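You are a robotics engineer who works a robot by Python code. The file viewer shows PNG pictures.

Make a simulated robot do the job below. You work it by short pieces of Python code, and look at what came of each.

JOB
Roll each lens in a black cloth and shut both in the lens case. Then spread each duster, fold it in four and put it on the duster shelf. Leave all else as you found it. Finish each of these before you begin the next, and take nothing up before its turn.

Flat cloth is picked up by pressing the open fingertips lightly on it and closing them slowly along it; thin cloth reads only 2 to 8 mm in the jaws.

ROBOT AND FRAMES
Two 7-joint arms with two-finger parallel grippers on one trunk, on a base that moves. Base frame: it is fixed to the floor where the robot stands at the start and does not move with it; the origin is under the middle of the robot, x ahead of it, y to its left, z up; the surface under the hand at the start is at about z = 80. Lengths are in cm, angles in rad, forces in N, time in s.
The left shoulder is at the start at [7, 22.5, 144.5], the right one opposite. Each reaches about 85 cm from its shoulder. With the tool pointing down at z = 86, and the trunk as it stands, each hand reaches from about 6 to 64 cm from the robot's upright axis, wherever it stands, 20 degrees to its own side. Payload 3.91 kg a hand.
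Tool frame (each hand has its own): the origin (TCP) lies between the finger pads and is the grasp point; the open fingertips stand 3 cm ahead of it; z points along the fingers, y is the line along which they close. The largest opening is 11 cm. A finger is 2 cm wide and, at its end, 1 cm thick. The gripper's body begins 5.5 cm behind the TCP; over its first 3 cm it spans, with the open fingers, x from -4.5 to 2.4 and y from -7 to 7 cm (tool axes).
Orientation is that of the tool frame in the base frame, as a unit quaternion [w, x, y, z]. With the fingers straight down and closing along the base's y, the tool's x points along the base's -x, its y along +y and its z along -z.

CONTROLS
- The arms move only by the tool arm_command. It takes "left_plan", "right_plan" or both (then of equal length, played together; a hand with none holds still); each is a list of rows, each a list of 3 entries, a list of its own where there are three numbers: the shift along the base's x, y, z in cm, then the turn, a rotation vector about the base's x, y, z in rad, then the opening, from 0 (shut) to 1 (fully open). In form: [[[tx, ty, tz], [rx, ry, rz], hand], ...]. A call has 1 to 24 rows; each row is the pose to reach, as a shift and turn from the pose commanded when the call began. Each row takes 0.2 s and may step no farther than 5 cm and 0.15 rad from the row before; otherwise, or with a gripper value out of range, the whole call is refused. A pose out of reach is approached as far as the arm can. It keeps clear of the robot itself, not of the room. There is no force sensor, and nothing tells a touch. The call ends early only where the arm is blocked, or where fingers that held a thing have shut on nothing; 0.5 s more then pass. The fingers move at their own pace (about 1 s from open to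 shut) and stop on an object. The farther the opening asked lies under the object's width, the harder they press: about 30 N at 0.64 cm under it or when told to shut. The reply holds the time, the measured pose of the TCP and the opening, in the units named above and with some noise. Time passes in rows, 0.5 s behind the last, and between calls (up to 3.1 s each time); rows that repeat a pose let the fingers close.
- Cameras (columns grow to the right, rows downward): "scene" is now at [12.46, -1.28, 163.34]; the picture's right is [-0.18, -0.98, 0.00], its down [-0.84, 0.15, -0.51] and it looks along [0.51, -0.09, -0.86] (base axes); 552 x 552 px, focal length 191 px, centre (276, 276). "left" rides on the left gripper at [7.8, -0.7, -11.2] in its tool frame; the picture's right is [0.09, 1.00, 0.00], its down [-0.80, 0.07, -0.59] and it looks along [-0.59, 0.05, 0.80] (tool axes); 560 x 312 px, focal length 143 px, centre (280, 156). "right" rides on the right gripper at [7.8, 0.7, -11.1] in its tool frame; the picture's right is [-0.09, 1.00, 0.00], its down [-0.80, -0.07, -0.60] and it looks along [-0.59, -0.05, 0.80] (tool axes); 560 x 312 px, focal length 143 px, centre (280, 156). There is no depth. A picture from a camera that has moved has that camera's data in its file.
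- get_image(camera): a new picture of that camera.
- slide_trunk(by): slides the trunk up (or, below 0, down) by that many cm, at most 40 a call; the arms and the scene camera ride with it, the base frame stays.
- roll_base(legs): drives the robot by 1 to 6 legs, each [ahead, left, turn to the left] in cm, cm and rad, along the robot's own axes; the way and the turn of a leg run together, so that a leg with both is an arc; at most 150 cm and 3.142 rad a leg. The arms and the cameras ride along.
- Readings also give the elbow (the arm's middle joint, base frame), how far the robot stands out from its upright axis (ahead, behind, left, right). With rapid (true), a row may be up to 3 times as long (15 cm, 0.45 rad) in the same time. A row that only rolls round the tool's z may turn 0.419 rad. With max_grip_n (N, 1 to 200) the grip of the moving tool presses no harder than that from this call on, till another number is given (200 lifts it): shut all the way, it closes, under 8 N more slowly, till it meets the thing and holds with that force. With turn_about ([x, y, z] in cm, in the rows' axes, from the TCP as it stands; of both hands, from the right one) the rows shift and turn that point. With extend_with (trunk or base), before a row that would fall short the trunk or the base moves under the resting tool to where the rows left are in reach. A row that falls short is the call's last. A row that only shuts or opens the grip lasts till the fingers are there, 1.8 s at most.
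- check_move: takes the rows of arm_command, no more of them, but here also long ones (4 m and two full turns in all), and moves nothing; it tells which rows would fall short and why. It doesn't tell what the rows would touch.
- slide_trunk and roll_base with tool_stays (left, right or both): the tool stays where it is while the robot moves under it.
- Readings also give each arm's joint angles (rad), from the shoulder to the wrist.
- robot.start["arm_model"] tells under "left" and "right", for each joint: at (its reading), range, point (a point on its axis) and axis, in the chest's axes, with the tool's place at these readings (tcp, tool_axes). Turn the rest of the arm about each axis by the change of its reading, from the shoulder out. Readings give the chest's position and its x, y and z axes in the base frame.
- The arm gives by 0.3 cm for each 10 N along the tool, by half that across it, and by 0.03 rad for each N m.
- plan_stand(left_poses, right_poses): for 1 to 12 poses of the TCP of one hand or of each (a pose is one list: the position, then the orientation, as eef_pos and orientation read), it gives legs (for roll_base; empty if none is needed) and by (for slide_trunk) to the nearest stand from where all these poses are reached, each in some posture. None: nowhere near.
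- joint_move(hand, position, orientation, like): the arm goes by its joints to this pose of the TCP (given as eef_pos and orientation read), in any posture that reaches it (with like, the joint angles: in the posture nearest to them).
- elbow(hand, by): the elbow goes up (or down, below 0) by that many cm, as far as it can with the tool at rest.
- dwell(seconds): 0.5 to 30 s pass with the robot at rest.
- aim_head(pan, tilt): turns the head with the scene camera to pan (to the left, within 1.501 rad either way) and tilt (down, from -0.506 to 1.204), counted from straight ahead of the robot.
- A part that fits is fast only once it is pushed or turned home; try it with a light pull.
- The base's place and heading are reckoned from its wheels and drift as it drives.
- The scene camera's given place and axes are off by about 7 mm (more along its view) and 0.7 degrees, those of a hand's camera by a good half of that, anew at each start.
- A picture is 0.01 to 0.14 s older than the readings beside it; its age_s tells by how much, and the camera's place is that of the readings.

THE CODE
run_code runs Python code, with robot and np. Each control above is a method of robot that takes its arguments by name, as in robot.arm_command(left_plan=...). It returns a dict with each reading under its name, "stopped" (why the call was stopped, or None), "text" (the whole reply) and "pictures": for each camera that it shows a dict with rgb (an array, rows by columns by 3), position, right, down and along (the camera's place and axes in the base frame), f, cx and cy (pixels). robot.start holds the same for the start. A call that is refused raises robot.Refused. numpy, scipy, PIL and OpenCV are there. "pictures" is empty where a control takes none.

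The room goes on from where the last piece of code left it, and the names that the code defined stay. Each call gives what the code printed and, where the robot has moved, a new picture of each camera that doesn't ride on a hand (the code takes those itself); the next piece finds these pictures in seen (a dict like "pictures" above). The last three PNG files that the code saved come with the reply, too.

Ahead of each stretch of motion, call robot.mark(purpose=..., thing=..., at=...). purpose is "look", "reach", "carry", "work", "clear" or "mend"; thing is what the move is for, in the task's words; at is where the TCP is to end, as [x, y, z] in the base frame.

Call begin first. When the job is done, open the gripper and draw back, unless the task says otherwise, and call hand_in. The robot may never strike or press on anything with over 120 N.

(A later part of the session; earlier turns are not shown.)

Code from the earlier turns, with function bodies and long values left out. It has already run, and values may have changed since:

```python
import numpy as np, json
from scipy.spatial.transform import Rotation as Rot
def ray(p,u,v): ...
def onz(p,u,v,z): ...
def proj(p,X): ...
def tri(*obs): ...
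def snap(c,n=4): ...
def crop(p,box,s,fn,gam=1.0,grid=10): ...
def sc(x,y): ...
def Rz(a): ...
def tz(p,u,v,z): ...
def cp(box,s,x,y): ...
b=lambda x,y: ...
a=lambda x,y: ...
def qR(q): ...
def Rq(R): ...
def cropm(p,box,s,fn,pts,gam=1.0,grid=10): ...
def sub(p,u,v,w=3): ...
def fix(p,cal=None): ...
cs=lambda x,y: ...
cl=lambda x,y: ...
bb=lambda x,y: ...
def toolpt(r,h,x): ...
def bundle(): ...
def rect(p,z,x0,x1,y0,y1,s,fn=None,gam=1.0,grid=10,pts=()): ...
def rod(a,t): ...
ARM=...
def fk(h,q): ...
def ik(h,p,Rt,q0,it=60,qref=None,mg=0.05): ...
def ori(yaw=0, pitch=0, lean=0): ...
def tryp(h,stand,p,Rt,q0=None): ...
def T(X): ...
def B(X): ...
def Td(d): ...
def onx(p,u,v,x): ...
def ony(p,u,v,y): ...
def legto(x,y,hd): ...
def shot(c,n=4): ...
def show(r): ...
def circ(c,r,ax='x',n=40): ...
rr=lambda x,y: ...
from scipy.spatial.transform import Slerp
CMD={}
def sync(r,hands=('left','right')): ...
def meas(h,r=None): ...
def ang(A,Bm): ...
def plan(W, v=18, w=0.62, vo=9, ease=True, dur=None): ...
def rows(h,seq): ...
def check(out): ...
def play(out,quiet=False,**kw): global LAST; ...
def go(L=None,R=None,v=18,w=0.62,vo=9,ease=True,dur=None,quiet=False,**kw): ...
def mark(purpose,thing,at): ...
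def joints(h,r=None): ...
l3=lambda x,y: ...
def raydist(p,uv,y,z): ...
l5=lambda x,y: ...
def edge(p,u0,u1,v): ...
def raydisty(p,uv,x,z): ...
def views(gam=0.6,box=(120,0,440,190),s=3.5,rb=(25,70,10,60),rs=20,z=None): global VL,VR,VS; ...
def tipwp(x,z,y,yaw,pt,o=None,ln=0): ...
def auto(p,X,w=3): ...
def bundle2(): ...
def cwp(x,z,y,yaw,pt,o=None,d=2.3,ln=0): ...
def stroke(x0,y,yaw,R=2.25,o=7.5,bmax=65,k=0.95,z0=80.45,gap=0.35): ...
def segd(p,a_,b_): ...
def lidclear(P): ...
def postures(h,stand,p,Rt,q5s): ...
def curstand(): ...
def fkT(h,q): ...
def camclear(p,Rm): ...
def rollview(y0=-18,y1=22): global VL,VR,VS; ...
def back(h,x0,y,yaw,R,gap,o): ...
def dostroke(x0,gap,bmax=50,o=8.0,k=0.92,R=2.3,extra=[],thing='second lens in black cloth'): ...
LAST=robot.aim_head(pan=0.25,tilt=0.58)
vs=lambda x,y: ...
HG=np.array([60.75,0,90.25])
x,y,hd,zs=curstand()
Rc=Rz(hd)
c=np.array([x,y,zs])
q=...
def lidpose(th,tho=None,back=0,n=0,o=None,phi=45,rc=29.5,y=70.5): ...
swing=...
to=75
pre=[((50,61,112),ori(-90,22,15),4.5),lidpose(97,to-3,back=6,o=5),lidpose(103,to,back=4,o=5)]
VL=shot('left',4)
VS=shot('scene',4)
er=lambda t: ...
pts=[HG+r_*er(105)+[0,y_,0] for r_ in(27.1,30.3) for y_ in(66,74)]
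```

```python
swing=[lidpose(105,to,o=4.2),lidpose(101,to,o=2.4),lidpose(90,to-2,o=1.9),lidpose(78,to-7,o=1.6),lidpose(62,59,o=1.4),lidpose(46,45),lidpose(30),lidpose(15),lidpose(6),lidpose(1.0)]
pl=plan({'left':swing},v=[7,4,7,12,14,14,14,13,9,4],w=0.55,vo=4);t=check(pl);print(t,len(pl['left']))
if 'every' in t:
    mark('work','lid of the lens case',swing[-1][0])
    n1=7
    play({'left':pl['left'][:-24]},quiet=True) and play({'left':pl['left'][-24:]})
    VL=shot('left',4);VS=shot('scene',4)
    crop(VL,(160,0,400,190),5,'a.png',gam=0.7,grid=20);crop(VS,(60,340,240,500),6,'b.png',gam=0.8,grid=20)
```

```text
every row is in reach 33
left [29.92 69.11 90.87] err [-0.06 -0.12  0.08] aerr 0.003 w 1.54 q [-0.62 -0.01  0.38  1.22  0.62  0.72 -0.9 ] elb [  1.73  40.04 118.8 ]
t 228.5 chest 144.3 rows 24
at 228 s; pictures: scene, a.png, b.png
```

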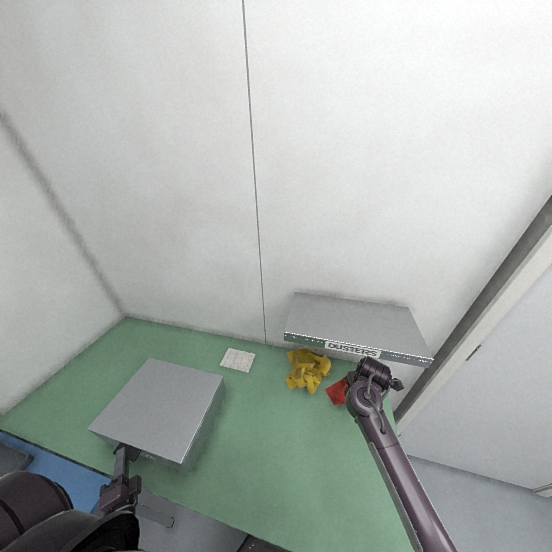

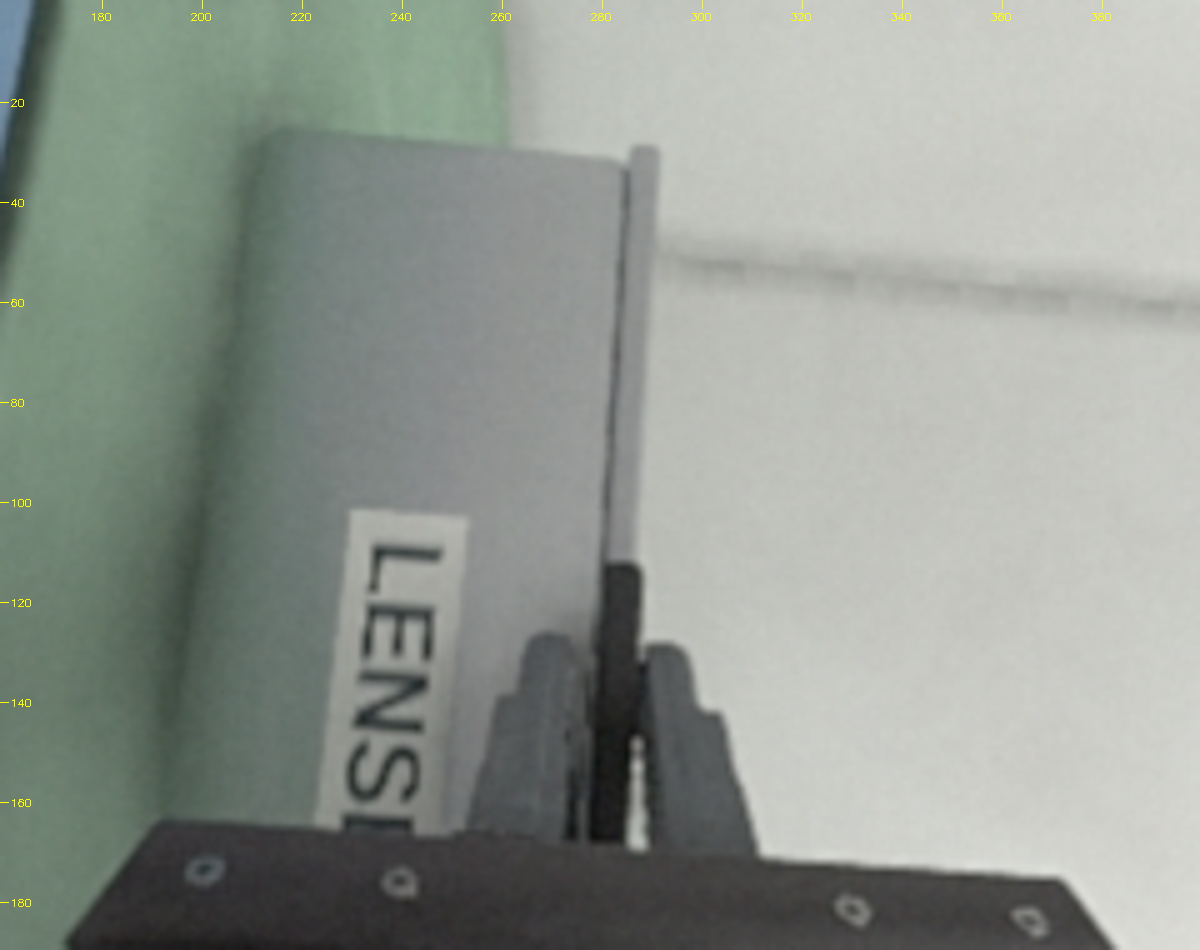

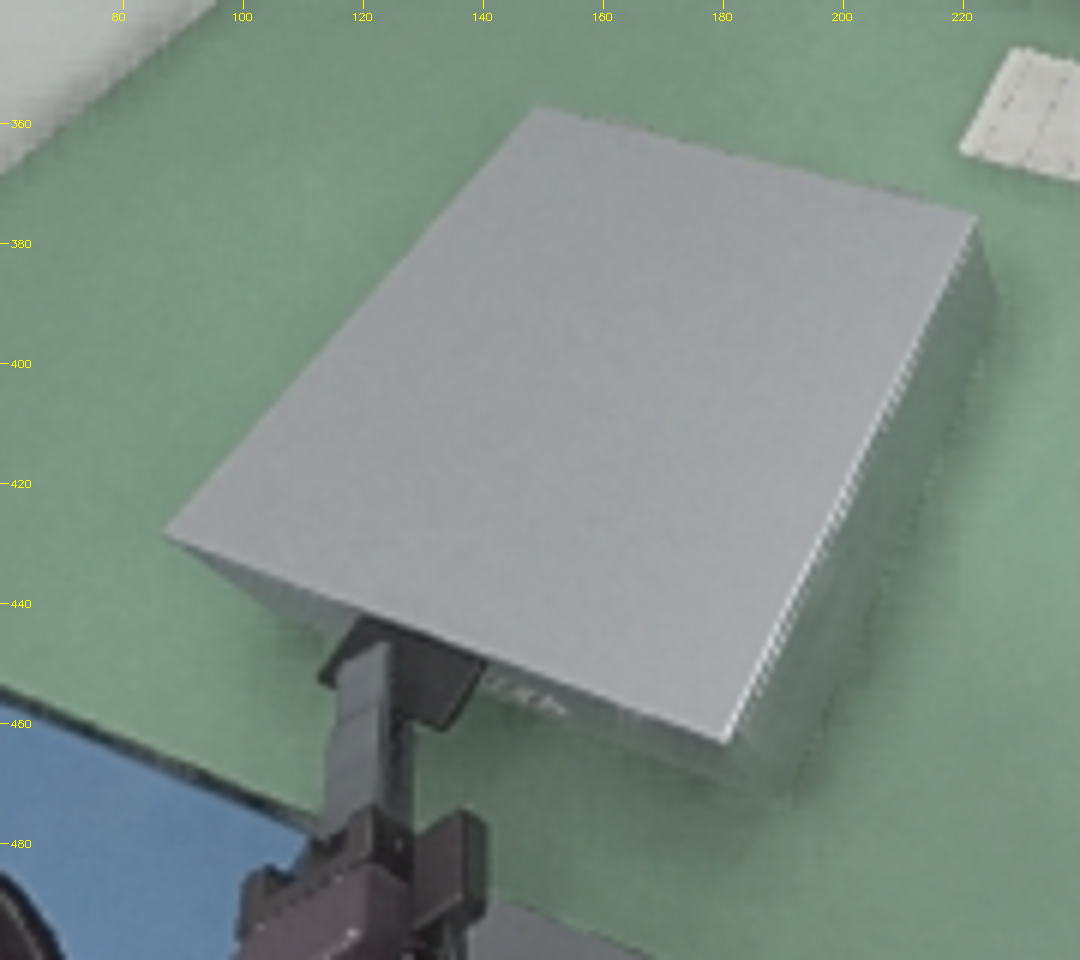

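```python
print(CMD)
show(LAST)
```

```text
{'left': [array([29.98, 69.23, 90.79]), array([[-0.71,  0.02,  0.71],
       [ 0.71,  0.  ,  0.71],
       [ 0.01,  1.  , -0.01]]), np.float64(1.4)], 'right': [array([ 57.8 ,   3.25, 100.59]), array([[ 0.35, -0.93,  0.04],
       [-0.94, -0.35,  0.02],
       [-0.01, -0.05, -1.  ]]), np.float64(6.0)]}
left [29.92 69.11 90.87] z [ 0.71  0.71 -0.01] x [-0.71  0.71  0.01] w 1.54 q [-0.62 -0.01  0.38  1.22  0.62  0.72 -0.9 ] elb [  1.73  40.04 118.8 ]
right [ 57.75   3.25 100.62] z [ 0.04  0.02 -1.  ] x [ 0.35 -0.94 -0.01] w 6.05 q [ 0.18  0.06 -0.45  1.61  0.84 -1.75 -2.33] elb [ 24.36  -6.45 115.1 ]
t 228.5 base [10.47 16.9 ] -0.009 chest z 144.3 stopped None
at 228 s; pictures: none, as the robot has not moved
```

```python
VS=shot('scene',4);VL=shot('left',3)
crop(VS,(0,0,552,552),2,'a.png',gam=0.8)
crop(VL,(0,0,560,312),2,'b.png',gam=0.7)
print(HG, lidpose(1.0), lidpose(0.4))
```

```text
[60.75  0.   90.25] (array([29.98, 69.23, 90.79]), array([[-0.71,  0.02,  0.71],
       [ 0.71,  0.  ,  0.71],
       [ 0.01,  1.  , -0.01]]), None) (array([29.98, 69.23, 90.46]), array([[-0.71,  0.01,  0.71],
       [ 0.71,  0.  ,  0.71],
       [ 0.  ,  1.  , -0.  ]]), None)
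at 228 s; pictures: a.png, b.png
```

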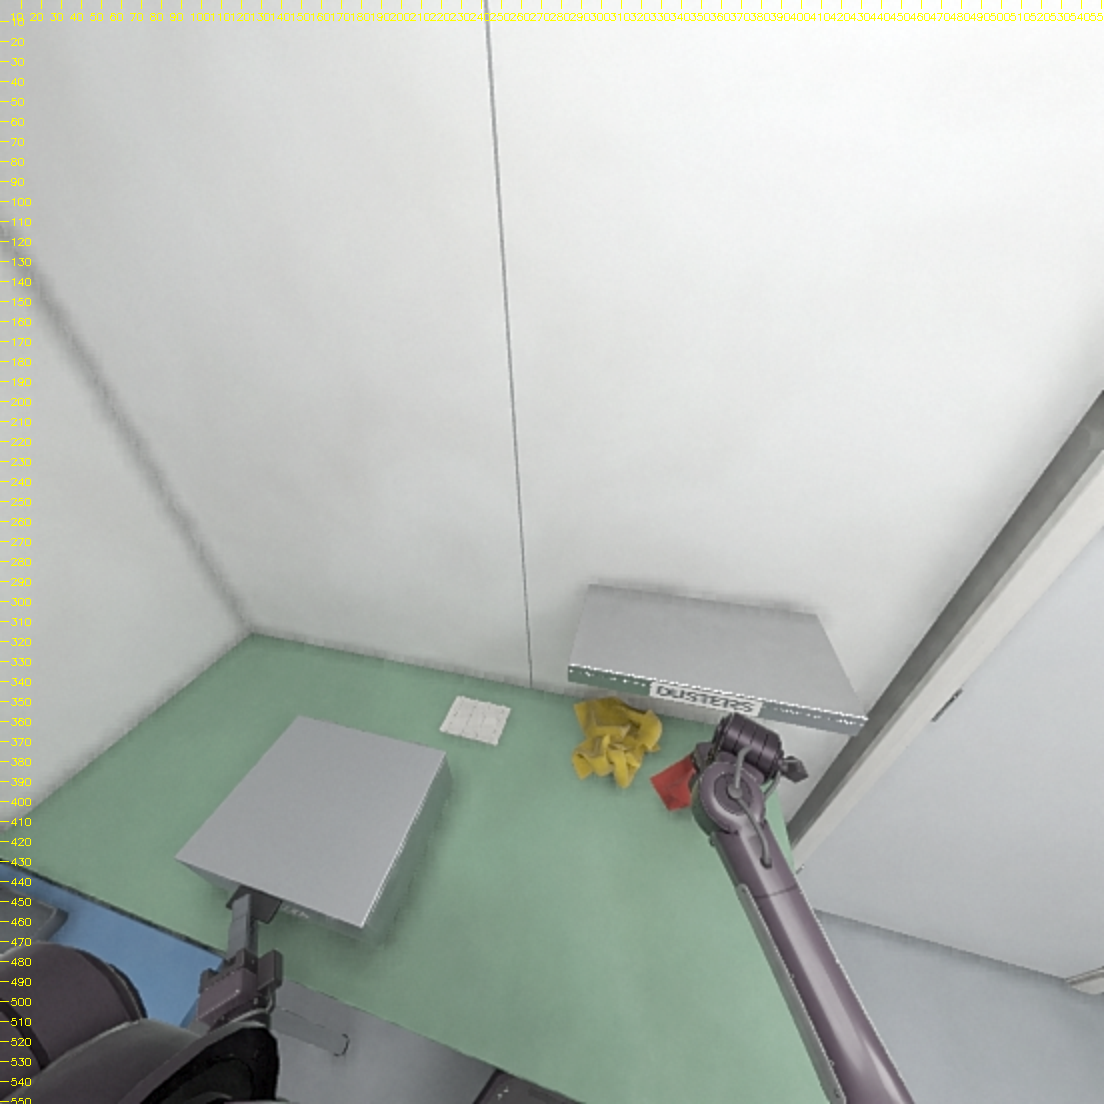

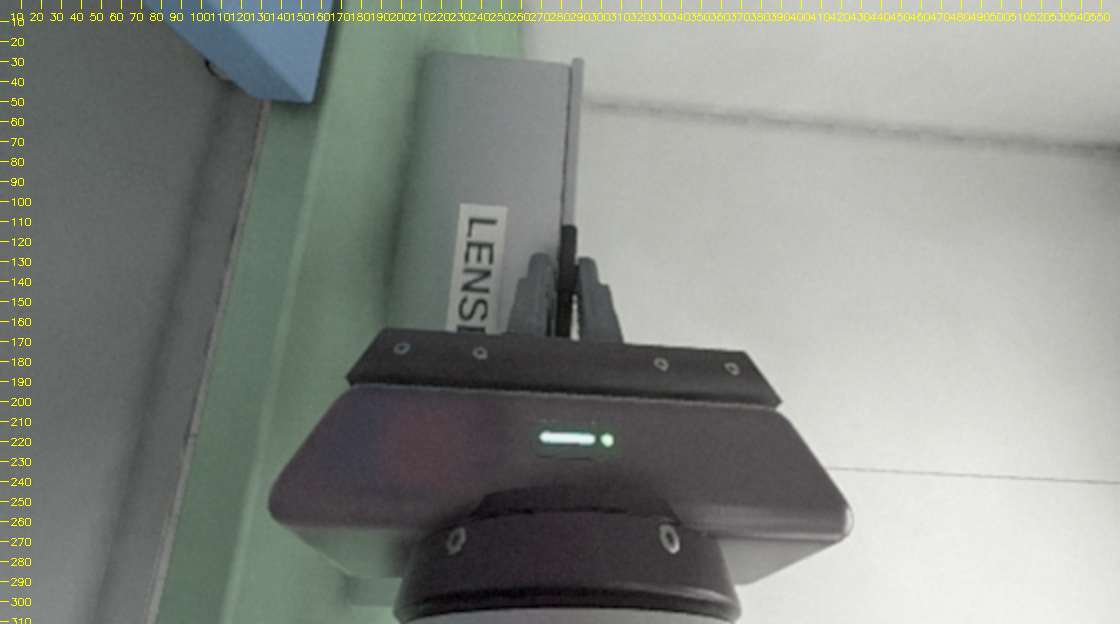

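```python
VL=shot('left',8)
crop(VL,(230,20,340,180),7,'b.png',gam=0.7,grid=20)
```

```text
at 228 s; pictures: b.png
```

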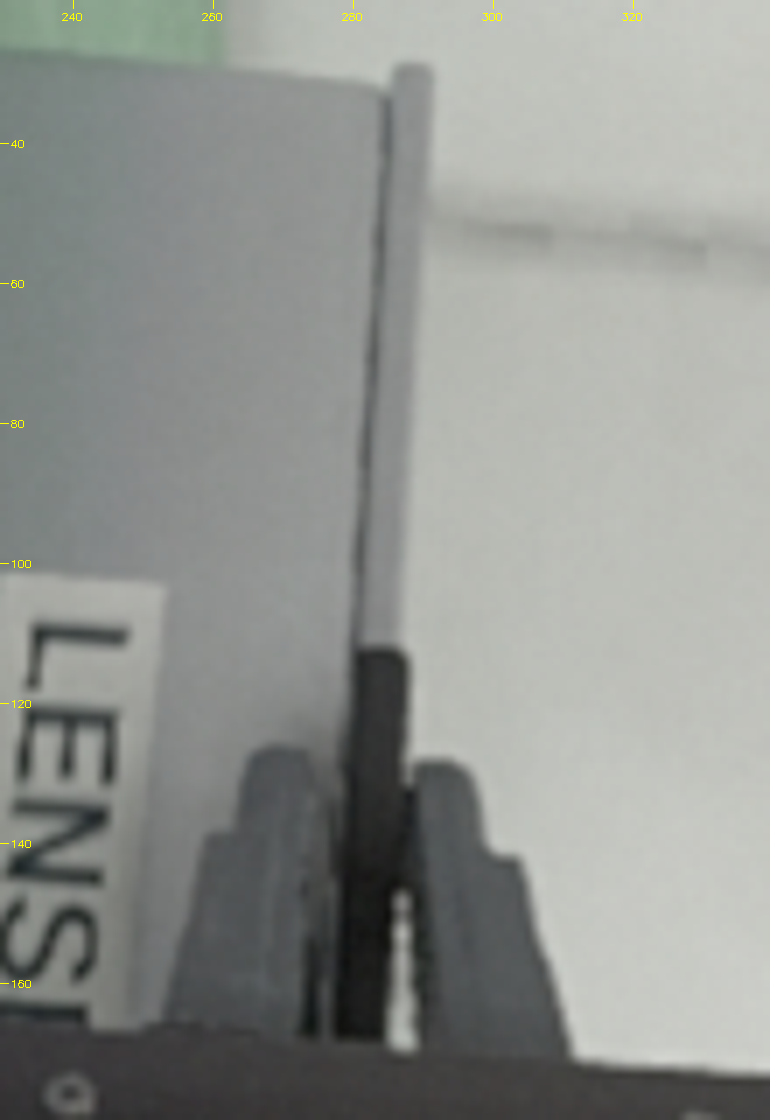

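```python
p1=lidpose(0.9,back=0.3,o=2.4);p2=lidpose(0.9,back=6.5,o=3.0)
pl=plan({'left':[p1,p2]},v=10,dur=[0.5,None])
print(check(pl))
mark('clear','lens case lid',p2[0])
play(pl,max_grip_n=30)
VL=shot('left',6);VR=shot('right',6)
crop(VL,(160,0,400,200),4,'a.png',gam=0.7,grid=20)
crop(VR,(0,0,560,312),2,'b.png',gam=0.7,grid=20)
```

```text
every row is in reach
left [25.37 64.54 90.78] err [-0.01 -0.09 -0.03] aerr 0.003 w 2.82 q [-0.71 -0.11  0.36  1.25  0.67  0.82 -0.89] elb [ -0.49  37.01 120.4 ]
t 230.6 chest 144.29 rows 8
at 231 s; pictures: scene, a.png, b.png
```

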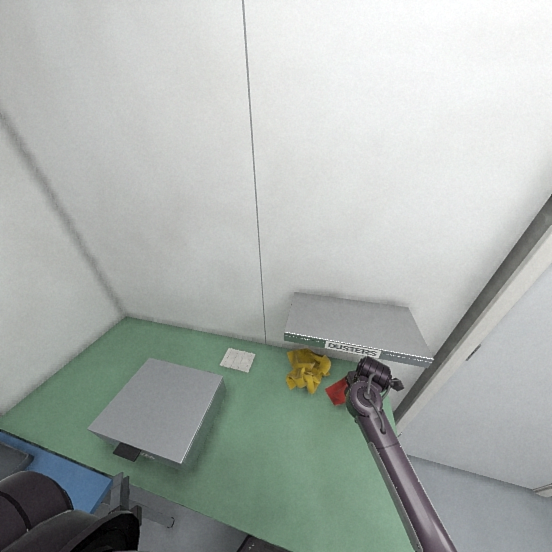

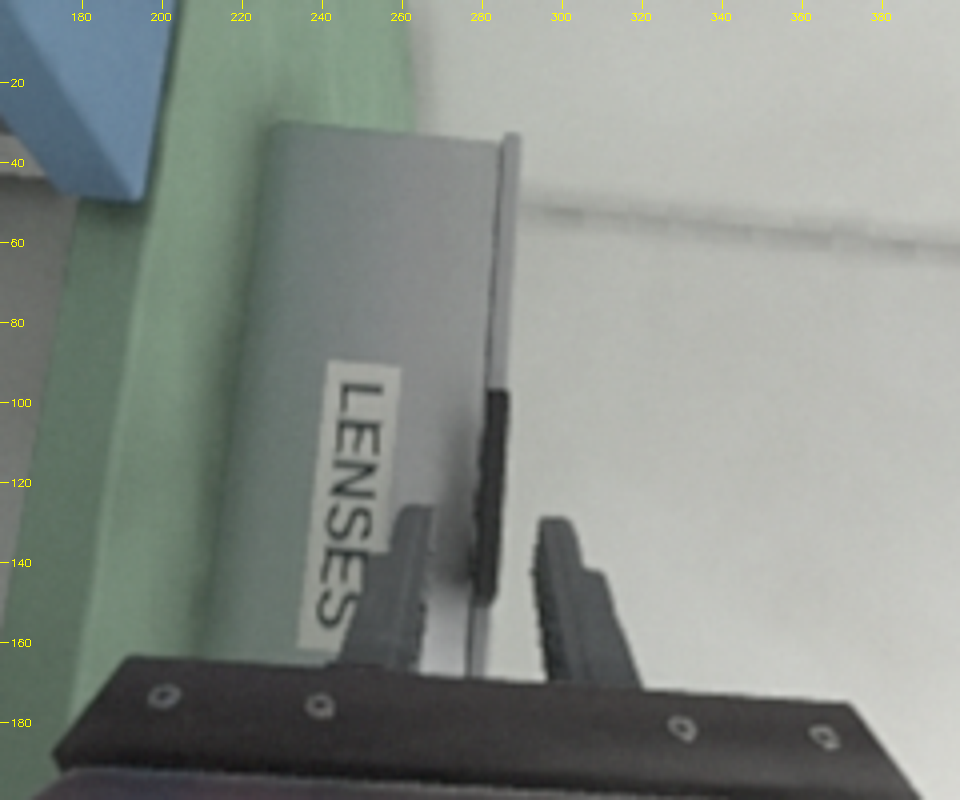

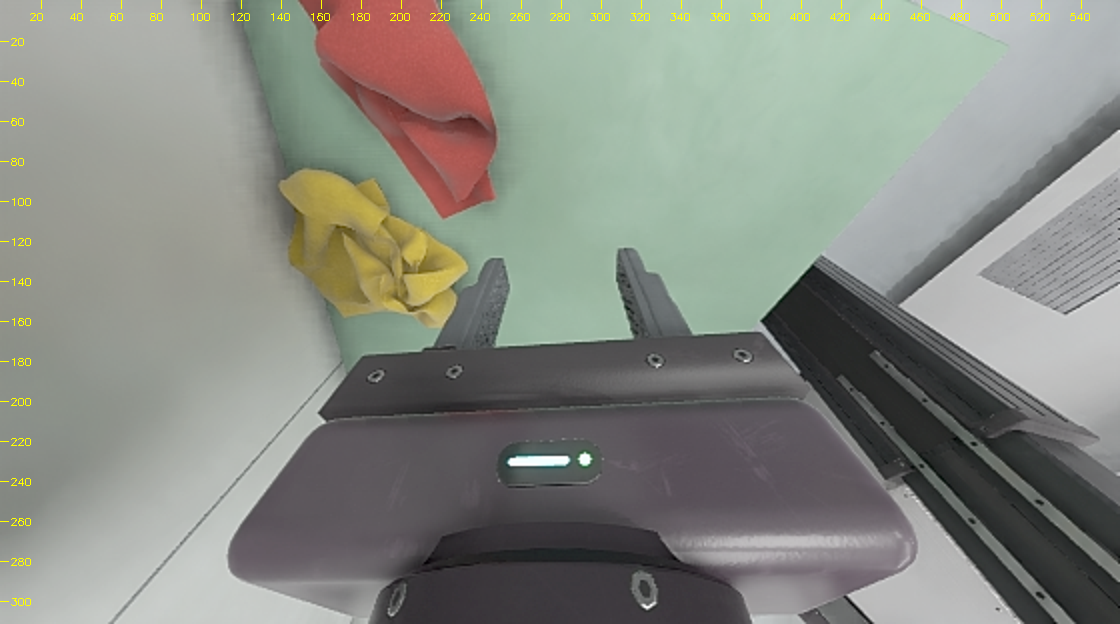

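```python
VR=shot('right',10);VS=shot('scene',10)
crop(VR,(130,0,270,120),8,'a.png',gam=1.0,grid=10)
crop(VR,(130,70,250,170),9,'b.png',gam=1.0,grid=10)
crop(VS,(275,335,365,415),11,'c.png',gam=1.0,grid=10)
print(T(VR['position']),T(VS['position']))
```

```text
[ 59.36  -4.27 111.68] [ 24.41  19.66 167.38]
at 231 s; pictures: a.png, b.png, c.png
```

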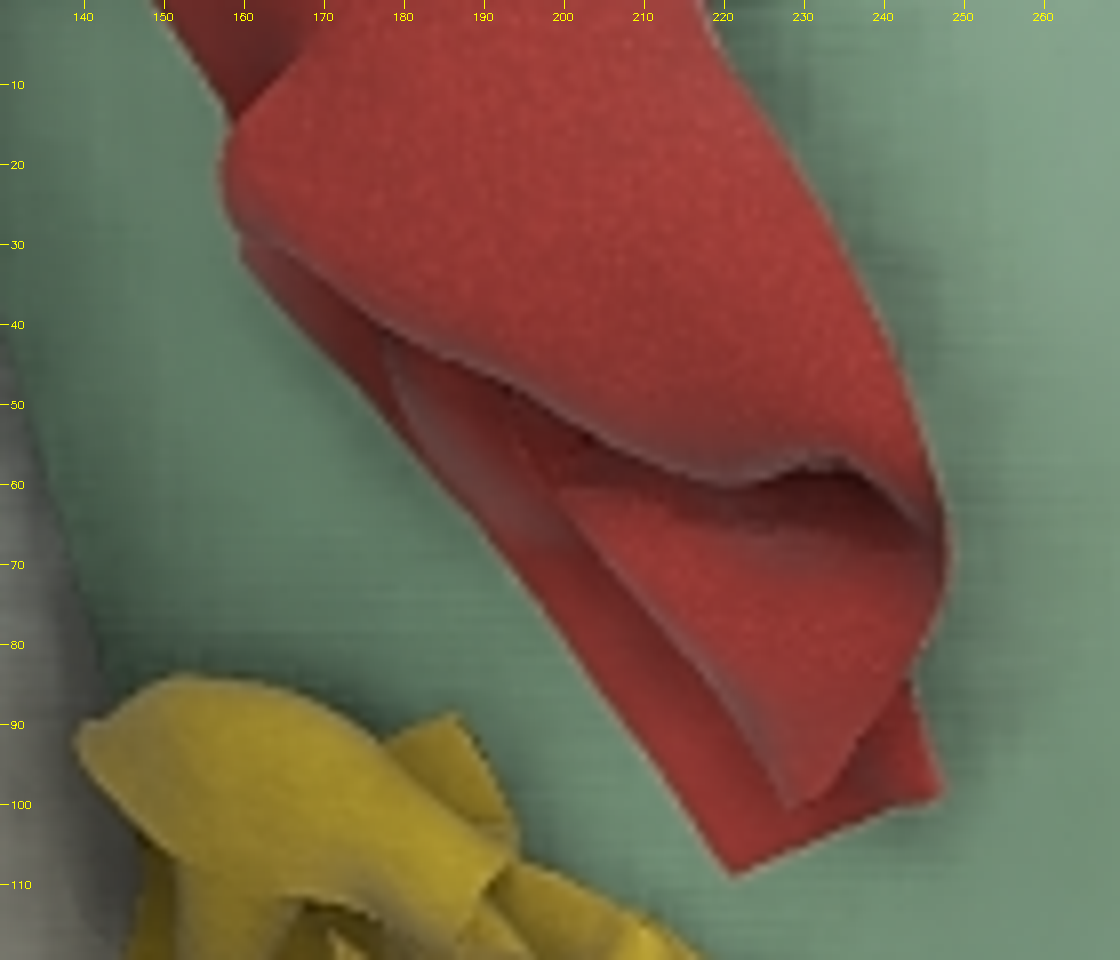

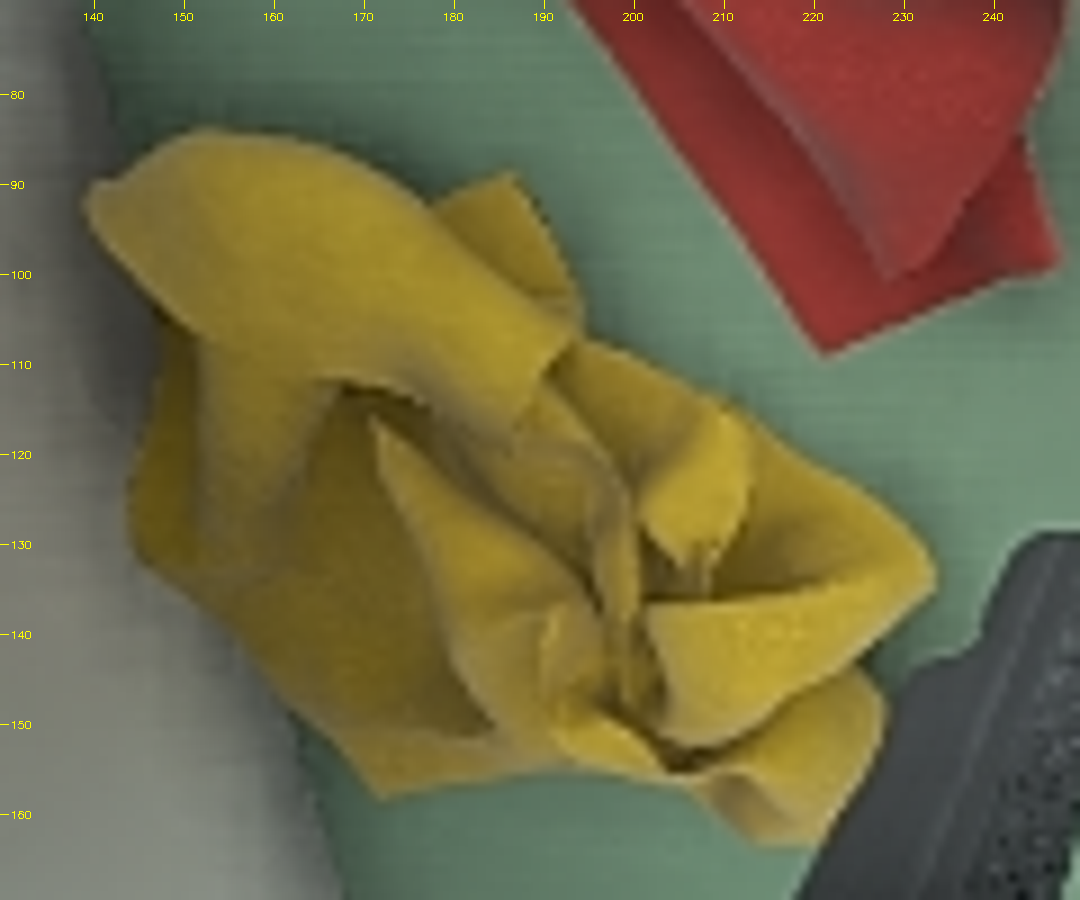

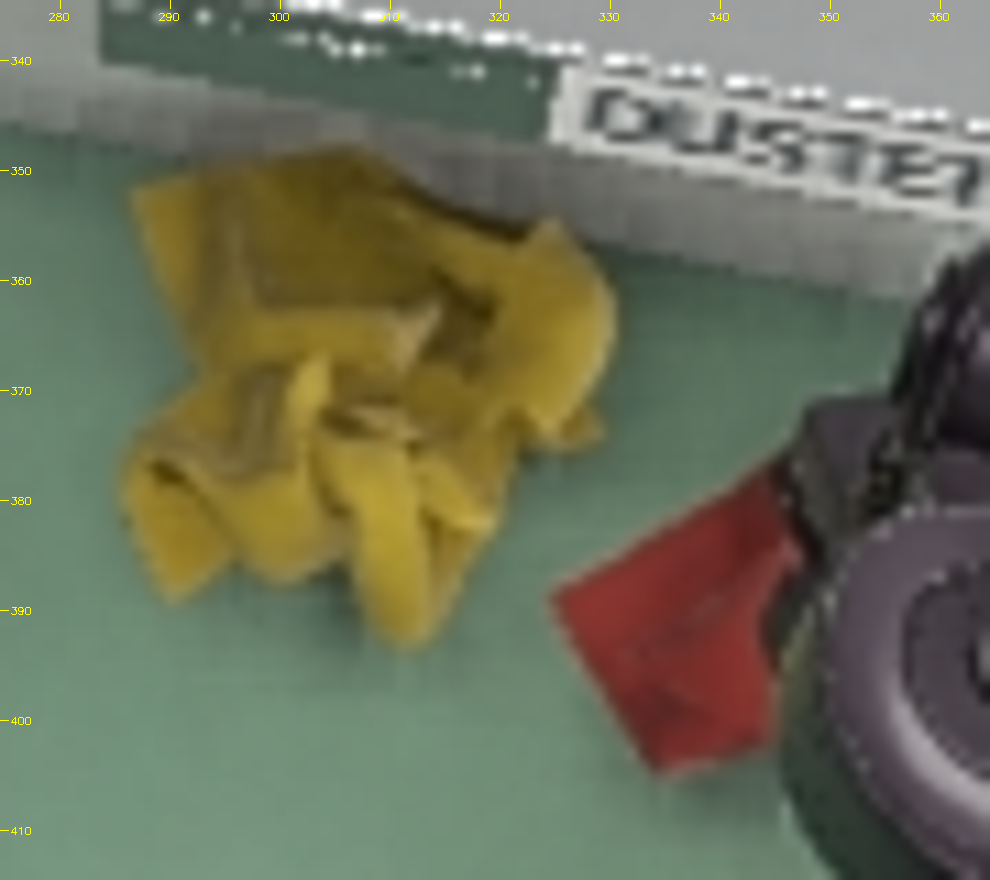

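```python
rect(VR,80.2,58,90,-10,34,24,'a.png',gam=0.8,grid=5)
rect(VS,80.2,58,90,-10,34,24,'b.png',gam=0.8,grid=5)
for nm,a,b in [('A',(221.5,109),(324.7,388.7)),('fold',(247.3,98.8),(334,405)),('B',(228.5,100.5),(330.5,395)),('Y1',(186.5,88.5),(329.5,374)),('Y2',(172,158.3),(286.3,351.8)),('Y3',(233.5,133),(312,393.5)),('Y4',(139,92),(324.5,354.5))]:
    X,e=tri((VR,*a),(VS,*b));print(nm,T(X),e,tz(VR,*a,80.2))
```

```text
A [70.96 10.6  79.94] [array([-0.7,  0.1]), array([0.1, 0.4])] [70.7  10.41 80.2 ]
fold [65.46  6.66 79.85] [array([-0.3,  0.1]), array([0.1, 0.2])] [65.32  6.5  80.2 ]
B [69.29  8.15 79.77] [array([ 0.5, -0.1]), array([-0.1, -0.3])] [69.26  8.03 80.2 ]
Y1 [78.9   8.59 78.95] [array([-0.6, -0. ]), array([-0. ,  0.2])] [78.04  8.08 80.2 ]
Y2 [85.46 30.77 79.39] [array([-0.6,  0.1]), array([-0.1,  0.3])] [84.62 29.82 80.2 ]
Y3 [67.64 15.85 80.17] [array([-0.2,  0.1]), array([0. , 0.2])] [67.58 15.8  80.2 ]
Y4 [87.63 11.45 80.92] [array([0.3, 0.1]), array([ 0. , -0.1])] [88.35 11.82 80.2 ]
at 231 s; pictures: a.png, b.png
```

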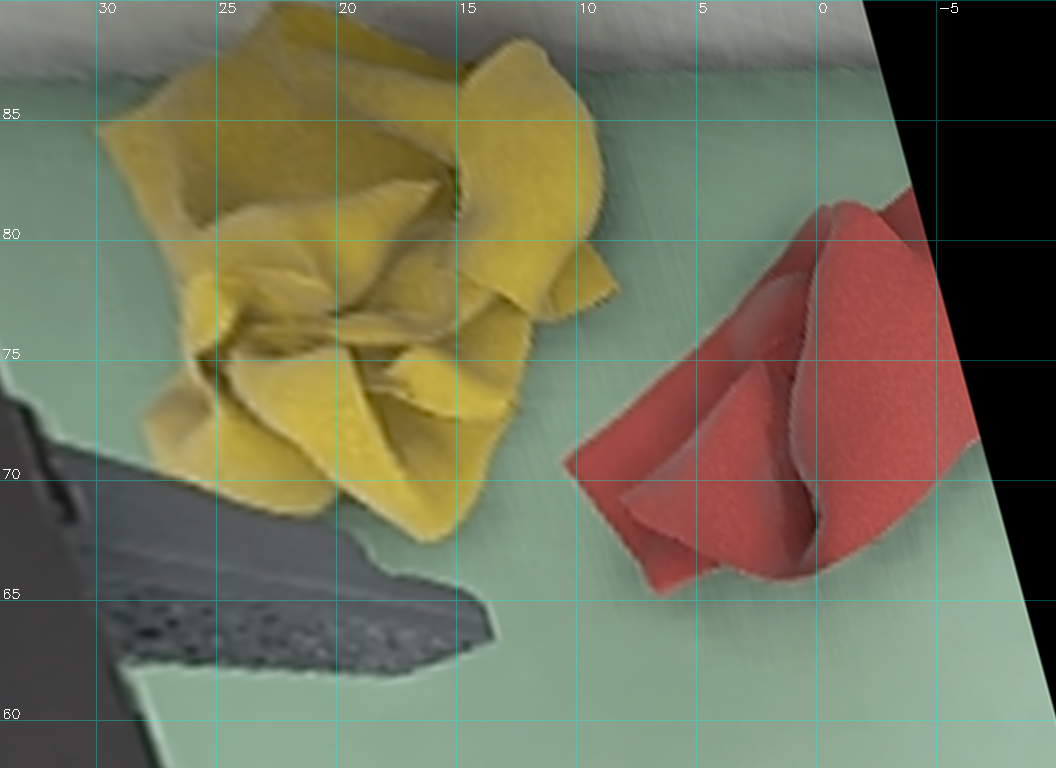

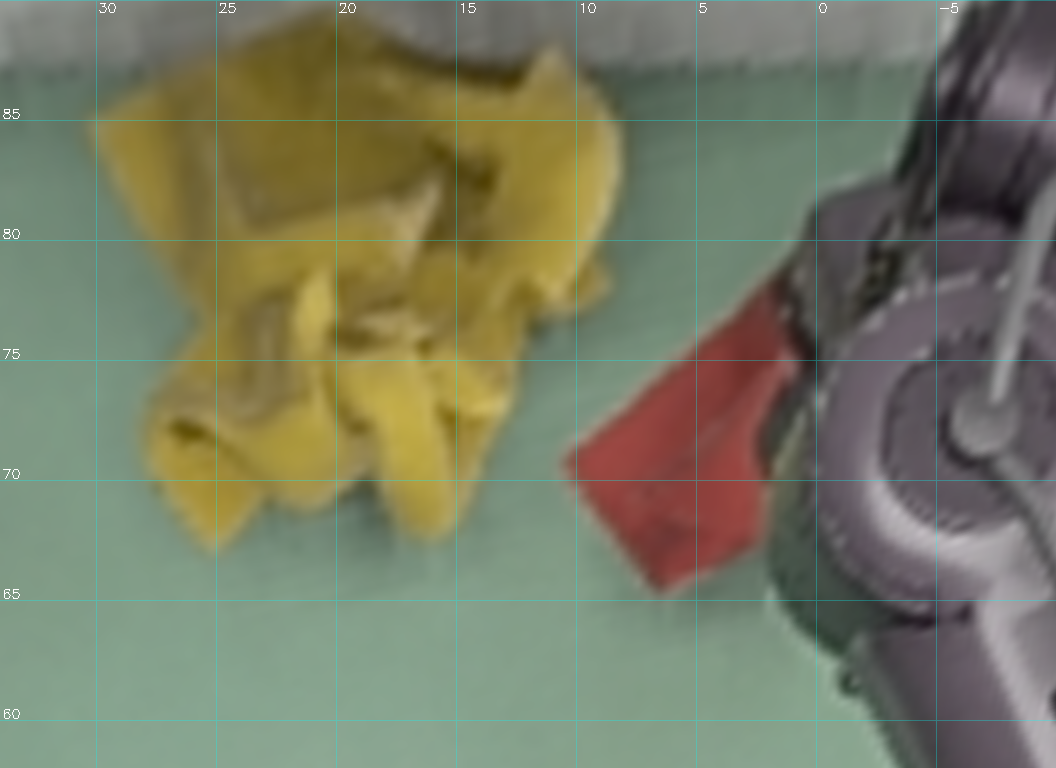

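```python
print(ARM['left']['rg'].T,ARM['right']['rg'].T,ARM['left']['at'],ARM['right']['at'])
print(curstand(),{k:v for k,v in LAST.items() if 'stand' in k or 'out' in k})
x,y,hd,zs=curstand()
for dz in (0,-6,-10,-14):
    st=(x,y,hd,zs+dz)
    for nm,h,p,Rm in [('pinch','right',(70,9,83),ori(41)),('hold','right',(50,15,130),ori(41,35,35)),('hold2','right',(50,15,130),ori(90,20,60)),('grab','left',(50,20,100),ori(-90,0,-80)),('grab2','left',(50,20,100),Rz(np.radians(35))@ori(-90,0,-80)),('sprL','left',(55,33,118),ori(-90,20)),('endL','left',(32,33,84),ori(-90))]:
        q,ep,er,P=tryp(h,st,p,Rm);print(dz,nm,q.round(2),'%.2f %.3f'%(ep,er),'elb',P[3].round(0),'wr',P[5].round(0))
```

```text
[[-1.15 -0.4  -2.57  0.03 -1.47 -2.01 -3.  ]
 [ 2.97  2.57  2.57  2.51  1.47  2.01  3.  ]] [[-1.15 -0.4  -2.57  0.03 -1.47 -2.01 -3.  ]
 [ 2.97  2.57  2.57  2.51  1.47  2.01  3.  ]] [-0.3   0.03 -0.22  2.05 -0.19 -1.75  0.41] [-0.09  0.   -0.19  1.8  -0.09 -1.71  0.28]
(np.float64(10.610015905484307), np.float64(17.176628379439602), np.float64(-0.008510938199672968), np.float64(144.29)) {"left joints allow a turn about the tool's z of": [2.618, -0.349], 'stands out': [53.0, 26.0, 50.0, 30.0]}
0 pinch [ 0.79 -0.23 -0.08  0.12  0.2  -0.92 -0.67] 3.82 0.016 elb [ 39.   1. 125.] wr [ 66.   8. 102.]
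0 hold [-0.15 -0.35 -0.39  2.46 -0.31 -1.74 -0.04] 1.95 0.066 elb [ 15.   6. 116.] wr [ 40.   7. 142.]
0 hold2 [ 0.02 -0.35 -0.41  2.41  1.13 -1.96 -1.97] 0.73 0.097 elb [ 20.   6. 116.] wr [ 42.   0. 139.]
0 grab [ 0.15  0.3  -0.24  1.18 -1.41  0.2  -0.24] 0.00 0.000 elb [ 24.  48. 116.] wr [ 50.  39. 103.]
0 grab2 [-0.36  0.22 -0.16  1.65 -0.74  0.15 -0.1 ] 0.00 0.000 elb [  9.  46. 116.] wr [ 39.  35. 103.]
0 sprL [ 0.02 -0.2  -0.01  2.22 -0.56 -1.95 -1.09] 0.00 0.000 elb [ 20.  34. 115.] wr [ 48.  33. 136.]
0 endL [-0.35  0.59 -0.61  1.78 -0.52 -1.09 -0.3 ] 0.00 0.000 elb [ 10.  55. 120.] wr [ 32.  33. 103.]
-6 pinch [ 0.8  -0.18 -0.24  0.31 -0.13 -1.13 -0.32] 0.00 0.000 elb [ 40.   0. 119.] wr [ 70.   9. 102.]
-6 hold [ 0.13 -0.35 -0.44  2.46 -0.12 -1.96 -0.05] 1.20 0.037 elb [ 23.   6. 111.] wr [ 40.   7. 142.]
-6 hold2 [ 0.14 -0.35 -0.43  2.46  0.94 -1.96 -1.67] 1.19 0.152 elb [ 23.   6. 111.] wr [ 42.   1. 138.]
-6 grab [ 0.08  0.33 -0.18  1.45 -1.42  0.18 -0.03] 0.00 0.000 elb [ 22.  49. 110.] wr [ 50.  39. 103.]
-6 grab2 [-0.42  0.24 -0.13  1.88 -0.75  0.04  0.03] 0.00 0.000 elb [  8.  47. 111.] wr [ 39.  35. 103.]
-6 sprL [ 0.13  0.05 -0.22  2.31  0.   -1.96 -1.34] 1.29 0.131 elb [ 23.  41. 109.] wr [ 48.  33. 135.]
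-6 endL [-0.48  0.52 -0.39  1.98 -0.77 -1.24 -0.21] 0.00 0.000 elb [  7.  54. 114.] wr [ 32.  33. 103.]
-10 pinch [ 0.67 -0.13 -0.25  0.65 -0.24 -1.33 -0.22] 0.00 0.000 elb [ 37.  -1. 112.] wr [ 70.   9. 102.]
-10 hold [ 0.27 -0.34 -0.47  2.46  0.   -1.96 -0.05] 1.60 0.080 elb [ 26.   5. 108.] wr [ 39.   7. 141.]
-10 hold2 [ 0.25 -0.35 -0.44  2.46  0.86 -1.96 -1.5 ] 1.90 0.202 elb [ 26.   6. 108.] wr [ 42.   1. 137.]
-10 grab [-0.03 -0.35  0.04  1.87  1.23 -1.96 -2.88] 8.72 0.718 elb [ 19.  29. 106.] wr [ 49.  39. 109.]
-10 grab2 [-0.44  0.25 -0.11  2.01 -0.76 -0.03  0.11] 0.00 0.000 elb [  7.  47. 107.] wr [ 39.  35. 103.]
-10 sprL [ 0.21  0.03 -0.21  2.34  0.   -1.96 -1.35] 2.28 0.239 elb [ 26.  40. 105.] wr [ 47.  34. 134.]
-10 endL [-0.6   0.32 -0.19  2.11 -0.94 -1.38 -0.29] 0.00 0.000 elb [  3.  49. 110.] wr [ 32.  33. 103.]
-14 pinch [ 0.63 -0.13 -0.22  0.84 -0.29 -1.47 -0.19] 0.00 0.000 elb [ 36.  -1. 107.] wr [ 70.   9. 102.]
-14 hold [ 0.39 -0.35 -0.46  2.46  0.04 -1.96 -0.04] 1.88 0.193 elb [ 30.   6. 105.] wr [ 39.   6. 140.]
-14 hold2 [ 0.38 -0.35 -0.44  2.46  0.81 -1.96 -1.37] 2.18 0.269 elb [ 29.   6. 105.] wr [ 41.   1. 137.]
-14 grab [-0.05 -0.35 -0.04  2.    1.23 -1.96 -2.76] 7.91 0.715 elb [ 18.  29. 102.] wr [ 48.  38. 109.]
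-14 grab2 [-0.44  0.27 -0.09  2.13 -0.77 -0.1   0.22] 0.00 0.000 elb [  7.  48. 103.] wr [ 39.  35. 103.]
-14 sprL [ 0.29  0.01 -0.2   2.36 -0.   -1.96 -1.35] 3.17 0.345 elb [ 28.  39. 102.] wr [ 46.  34. 133.]
-14 endL [-0.7   0.1  -0.06  2.25 -0.88 -1.52 -0.57] 0.00 0.000 elb [ -0.  43. 106.] wr [ 32.  33. 103.]
at 231 s; pictures: none, as the robot has not moved
```

```python
def aim(az,el,roll=0):
    # tool z: azimuth az (deg, from +x' to the left), el below the horizontal; roll 0: camera beneath / toward the rear
    return Rz(np.radians(az))@ori(0,90-el)@Rz(np.radians(roll))
def tip(p,Rm,o=None): return (np.array(p,float)-3*Rm[:,2],Rm,o)
RLr=aim(-50,20)
print(RLr.round(2), aim(41,90).round(2), ori(41).round(2))
R0=CMD['left'][1]
sl=Slerp([0,1],Rot.from_matrix([R0,RLr]))
Lw=[((25,61,103),sl(0.12).as_matrix(),4),((38,38,111),RLr,5)]
Rw=[((60,5,100.5),ori(92),5),((67,8,99),ori(41),2.9)]
pl=plan({'left':Lw,'right':Rw},v=18)
print(check(pl),len(pl['left']))
q=joints('left')
for s in pl['left'][::2]:
    q,ep,er,P=tryp('left',curstand(),s[0],s[1],q);print(s[0].round(0),q.round(2),'%.2f'%ep,P[3].round(0),P[5].round(0))
```

```text
[[-0.22  0.77  0.6 ]
 [ 0.26  0.64 -0.72]
 [-0.94  0.   -0.34]] [[-0.75 -0.66  0.  ]
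 [-0.66  0.75  0.  ]
 [ 0.    0.   -1.  ]] [[-0.75 -0.66  0.  ]
 [-0.66  0.75  0.  ]
 [ 0.    0.   -1.  ]]
left hand would fall short: row 5, 6, 7, 8, 9, 10, 11, 12, 13, 14, 15, 16, 17, 18, 19, 20 (row 5: the arm would meet the robot's body; short by 1.7 cm and 0.087 rad; another posture of the arm reaches the last pose; with extend_with the robot looks for a place from which the rows are in reach) 20
Traceback (most recent call last):
  File "code92", line 15, in <module>
    q,ep,er,P=tryp('left',curstand(),s[0],s[1],q);print(s[0].round(0),q.round(2),'%.2f'%ep,P[3].round(0),P[5].round(0))
              ~~~~^^^^^^^^^^^^^^^^^^^^^^^^^^^^^^^
  File "code9", line 38, in tryp
    q,ep,er=ik(h,Rc.T@(np.array(p,float)-c),Rc.T@Rt,ARM[h]['at'] if q0 is None else q0,qref=ARM[h]['at'])
            ~~^^^^^^^^^^^^^^^^^^^^^^^^^^^^^^^^^^^^^^^^^^^^^^^^^^^^^^^^^^^^^^^^^^^^^^^^^^^^^^^^^^^^^^^^^^^
  File "code9", line 22, in ik
    if qref is not None and k<it-12: dq=dq+W*((np.eye(7)-Jp@Jw)@(0.15*(qref-q)))
                                                                       ~~~~^~
ValueError: operands could not be broadcast together with shapes (7,) (7,3)
at 231 s; pictures: scene
```

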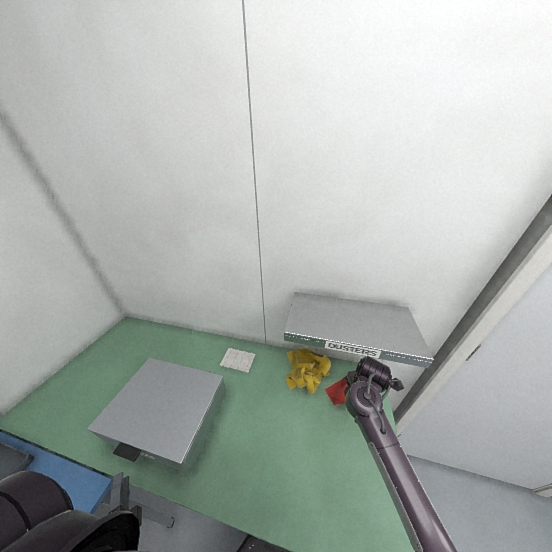

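```python
def qq(h): return np.array(LAST[h+'_joint angles'])
def trace(pl,step=2):
    for h in pl:
        q=qq(h);print(h)
        for i,s in enumerate(pl[h]):
            q,ep,er,P=tryp(h,curstand(),s[0],s[1],q)
            if i%step==0 or i==len(pl[h])-1: print(' ',i,s[0].round(0),q.round(2),'%.2f'%ep,'elb',P[3].round(0),'wr',P[5].round(0))
Lw=[((33,64,102),sl(0.2).as_matrix(),4),((42,40,110),RLr,5)]
Lw=[((27,65,96),sl(0.04).as_matrix(),3.4)]+Lw
Rw=[((58.5,3.5,100.6),ori(105,0,0),5.7),((60.5,5,100.5),ori(90),5),((67,8,99),ori(41),2.9)]
pl=plan({'left':Lw,'right':Rw},v=18)
print(check(pl),len(pl['left']))
trace(pl,3)
```

```text
every row is in reach 19
left
  0 [26. 65. 92.] [-0.69  0.31 -0.34  1.1   1.41  0.29 -0.39] 0.00 elb [  1.  48. 121.] wr [12. 51. 93.]
  3 [ 31.  65. 100.] [-1.06  0.5  -0.14  1.77  1.08  0.14 -0.58] 0.00 elb [ -4.  54. 130.] wr [ 16.  54. 104.]
  6 [ 35.  63. 104.] [-1.09  1.29 -0.53  1.99  1.36 -0.29 -0.11] 0.00 elb [ 10.  68. 139.] wr [ 19.  56. 111.]
  9 [ 38.  59. 107.] [-0.73  1.71 -1.    2.12  1.29 -0.27  0.31] 0.00 elb [ 20.  70. 145.] wr [ 22.  58. 116.]
  12 [ 40.  53. 109.] [-0.52  1.85 -1.1   2.19  1.06 -0.04  0.6 ] 0.00 elb [ 22.  69. 149.] wr [ 25.  58. 119.]
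  15 [ 42.  46. 110.] [-0.45  1.82 -1.    2.2   0.84  0.2   0.79] 0.00 elb [ 21.  69. 149.] wr [ 28.  57. 118.]
  18 [ 42.  40. 110.] [-0.52  1.7  -0.81  2.18  0.65  0.35  0.85] 0.00 elb [ 20.  70. 146.] wr [ 31.  54. 116.]
right
  0 [ 58.   3. 101.] [ 0.16 -0.16  0.06  1.57 -0.89 -1.76 -1.08] 0.00 elb [ 24.  -1. 115.] wr [ 57.   3. 120.]
  3 [ 60.   4. 101.] [ 0.23 -0.14  0.    1.48 -0.78 -1.77 -0.89] 0.00 elb [ 26.  -1. 116.] wr [ 60.   4. 120.]
  6 [ 62.   6. 100.] [ 0.3  -0.13 -0.06  1.39 -0.68 -1.73 -0.69] 0.00 elb [ 28.  -2. 117.] wr [ 62.   6. 119.]
  9 [ 63.   7. 100.] [ 0.36 -0.11 -0.1   1.3  -0.59 -1.7  -0.53] 0.00 elb [ 30.  -2. 117.] wr [ 63.   7. 119.]
  12 [ 65.   7. 100.] [ 0.41 -0.11 -0.14  1.22 -0.49 -1.66 -0.39] 0.00 elb [ 31.  -2. 118.] wr [ 65.   7. 119.]
  15 [66.  8. 99.] [ 0.46 -0.11 -0.17  1.15 -0.4  -1.63 -0.26] 0.00 elb [ 32.  -2. 118.] wr [ 66.   8. 118.]
  18 [67.  8. 99.] [ 0.48 -0.11 -0.19  1.11 -0.34 -1.6  -0.17] 0.00 elb [ 33.  -2. 119.] wr [ 67.   8. 118.]
at 231 s; pictures: scene
```

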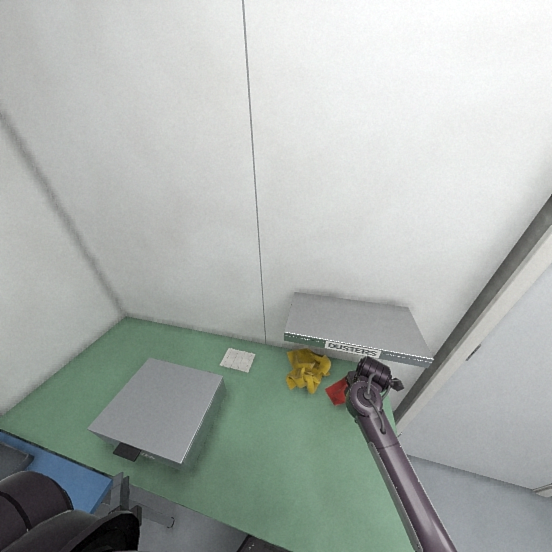

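```python
Rw=[((57.8,3.5,100.3),ori(105,0,0),5.7),((58,4.5,99.5),ori(88),5),((58.5,7,97.5),ori(41),2.9)]
Lw=[((27,65,96),sl(0.04).as_matrix(),3.4),((33,64,102),sl(0.2).as_matrix(),4),((42,40,113),RLr,5)]
pl=plan({'left':Lw,'right':Rw},v=18)
c=check(pl);print(c)
if c.startswith('every'):
    mark('reach','red duster corner',(70,9.3,83))
    if play(pl,max_grip_n=30):
        LAST=robot.slide_trunk(by=-9);sync(LAST);show(LAST)
        VR=shot('right',8);VL=shot('left',6)
        crop(VR,(0,0,560,200),2.2,'a.png',gam=0.8,grid=20);crop(VL,(0,0,560,312),2,'b.png',gam=0.8,grid=20)
        rect(VR,80.2,60,85,-8,18,36,'c.png',gam=0.8,grid=5)
```

```text
every row is in reach
left [ 41.96  39.9  113.01] err [-0.04 -0.1   0.01] aerr 0.004 w 4.93 q [-0.8   0.3   0.64  2.25 -1.17  0.21  0.31] elb [ -1.66  49.61 123.5 ]
right [58.51  7.03 97.54] err [0.01 0.03 0.04] aerr 0.005 w 3.04 q [ 0.32 -0.05 -0.57  1.32  1.24 -1.71 -1.41] elb [ 28.06  -3.05 116.4 ]
t 234.8 chest 144.32 rows 19
left [ 41.95  39.91 104.09] z [ 0.61 -0.72 -0.34] x [-0.22  0.26 -0.94] w 4.93 q [-0.8   0.29  0.64  2.25 -1.17  0.21  0.31] elb [ -1.53  49.56 114.4 ]
right [58.48  7.09 88.58] z [-0.   -0.01 -1.  ] x [-0.75 -0.66  0.  ] w 3.04 q [ 0.31 -0.04 -0.56  1.34  1.2  -1.71 -1.37] elb [ 27.93  -3.22 107.3 ]
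t 236.5 base [10.48 16.91] -0.009 chest z 135.28 stopped None
at 236 s; pictures: scene, a.png, b.png, c.png
```

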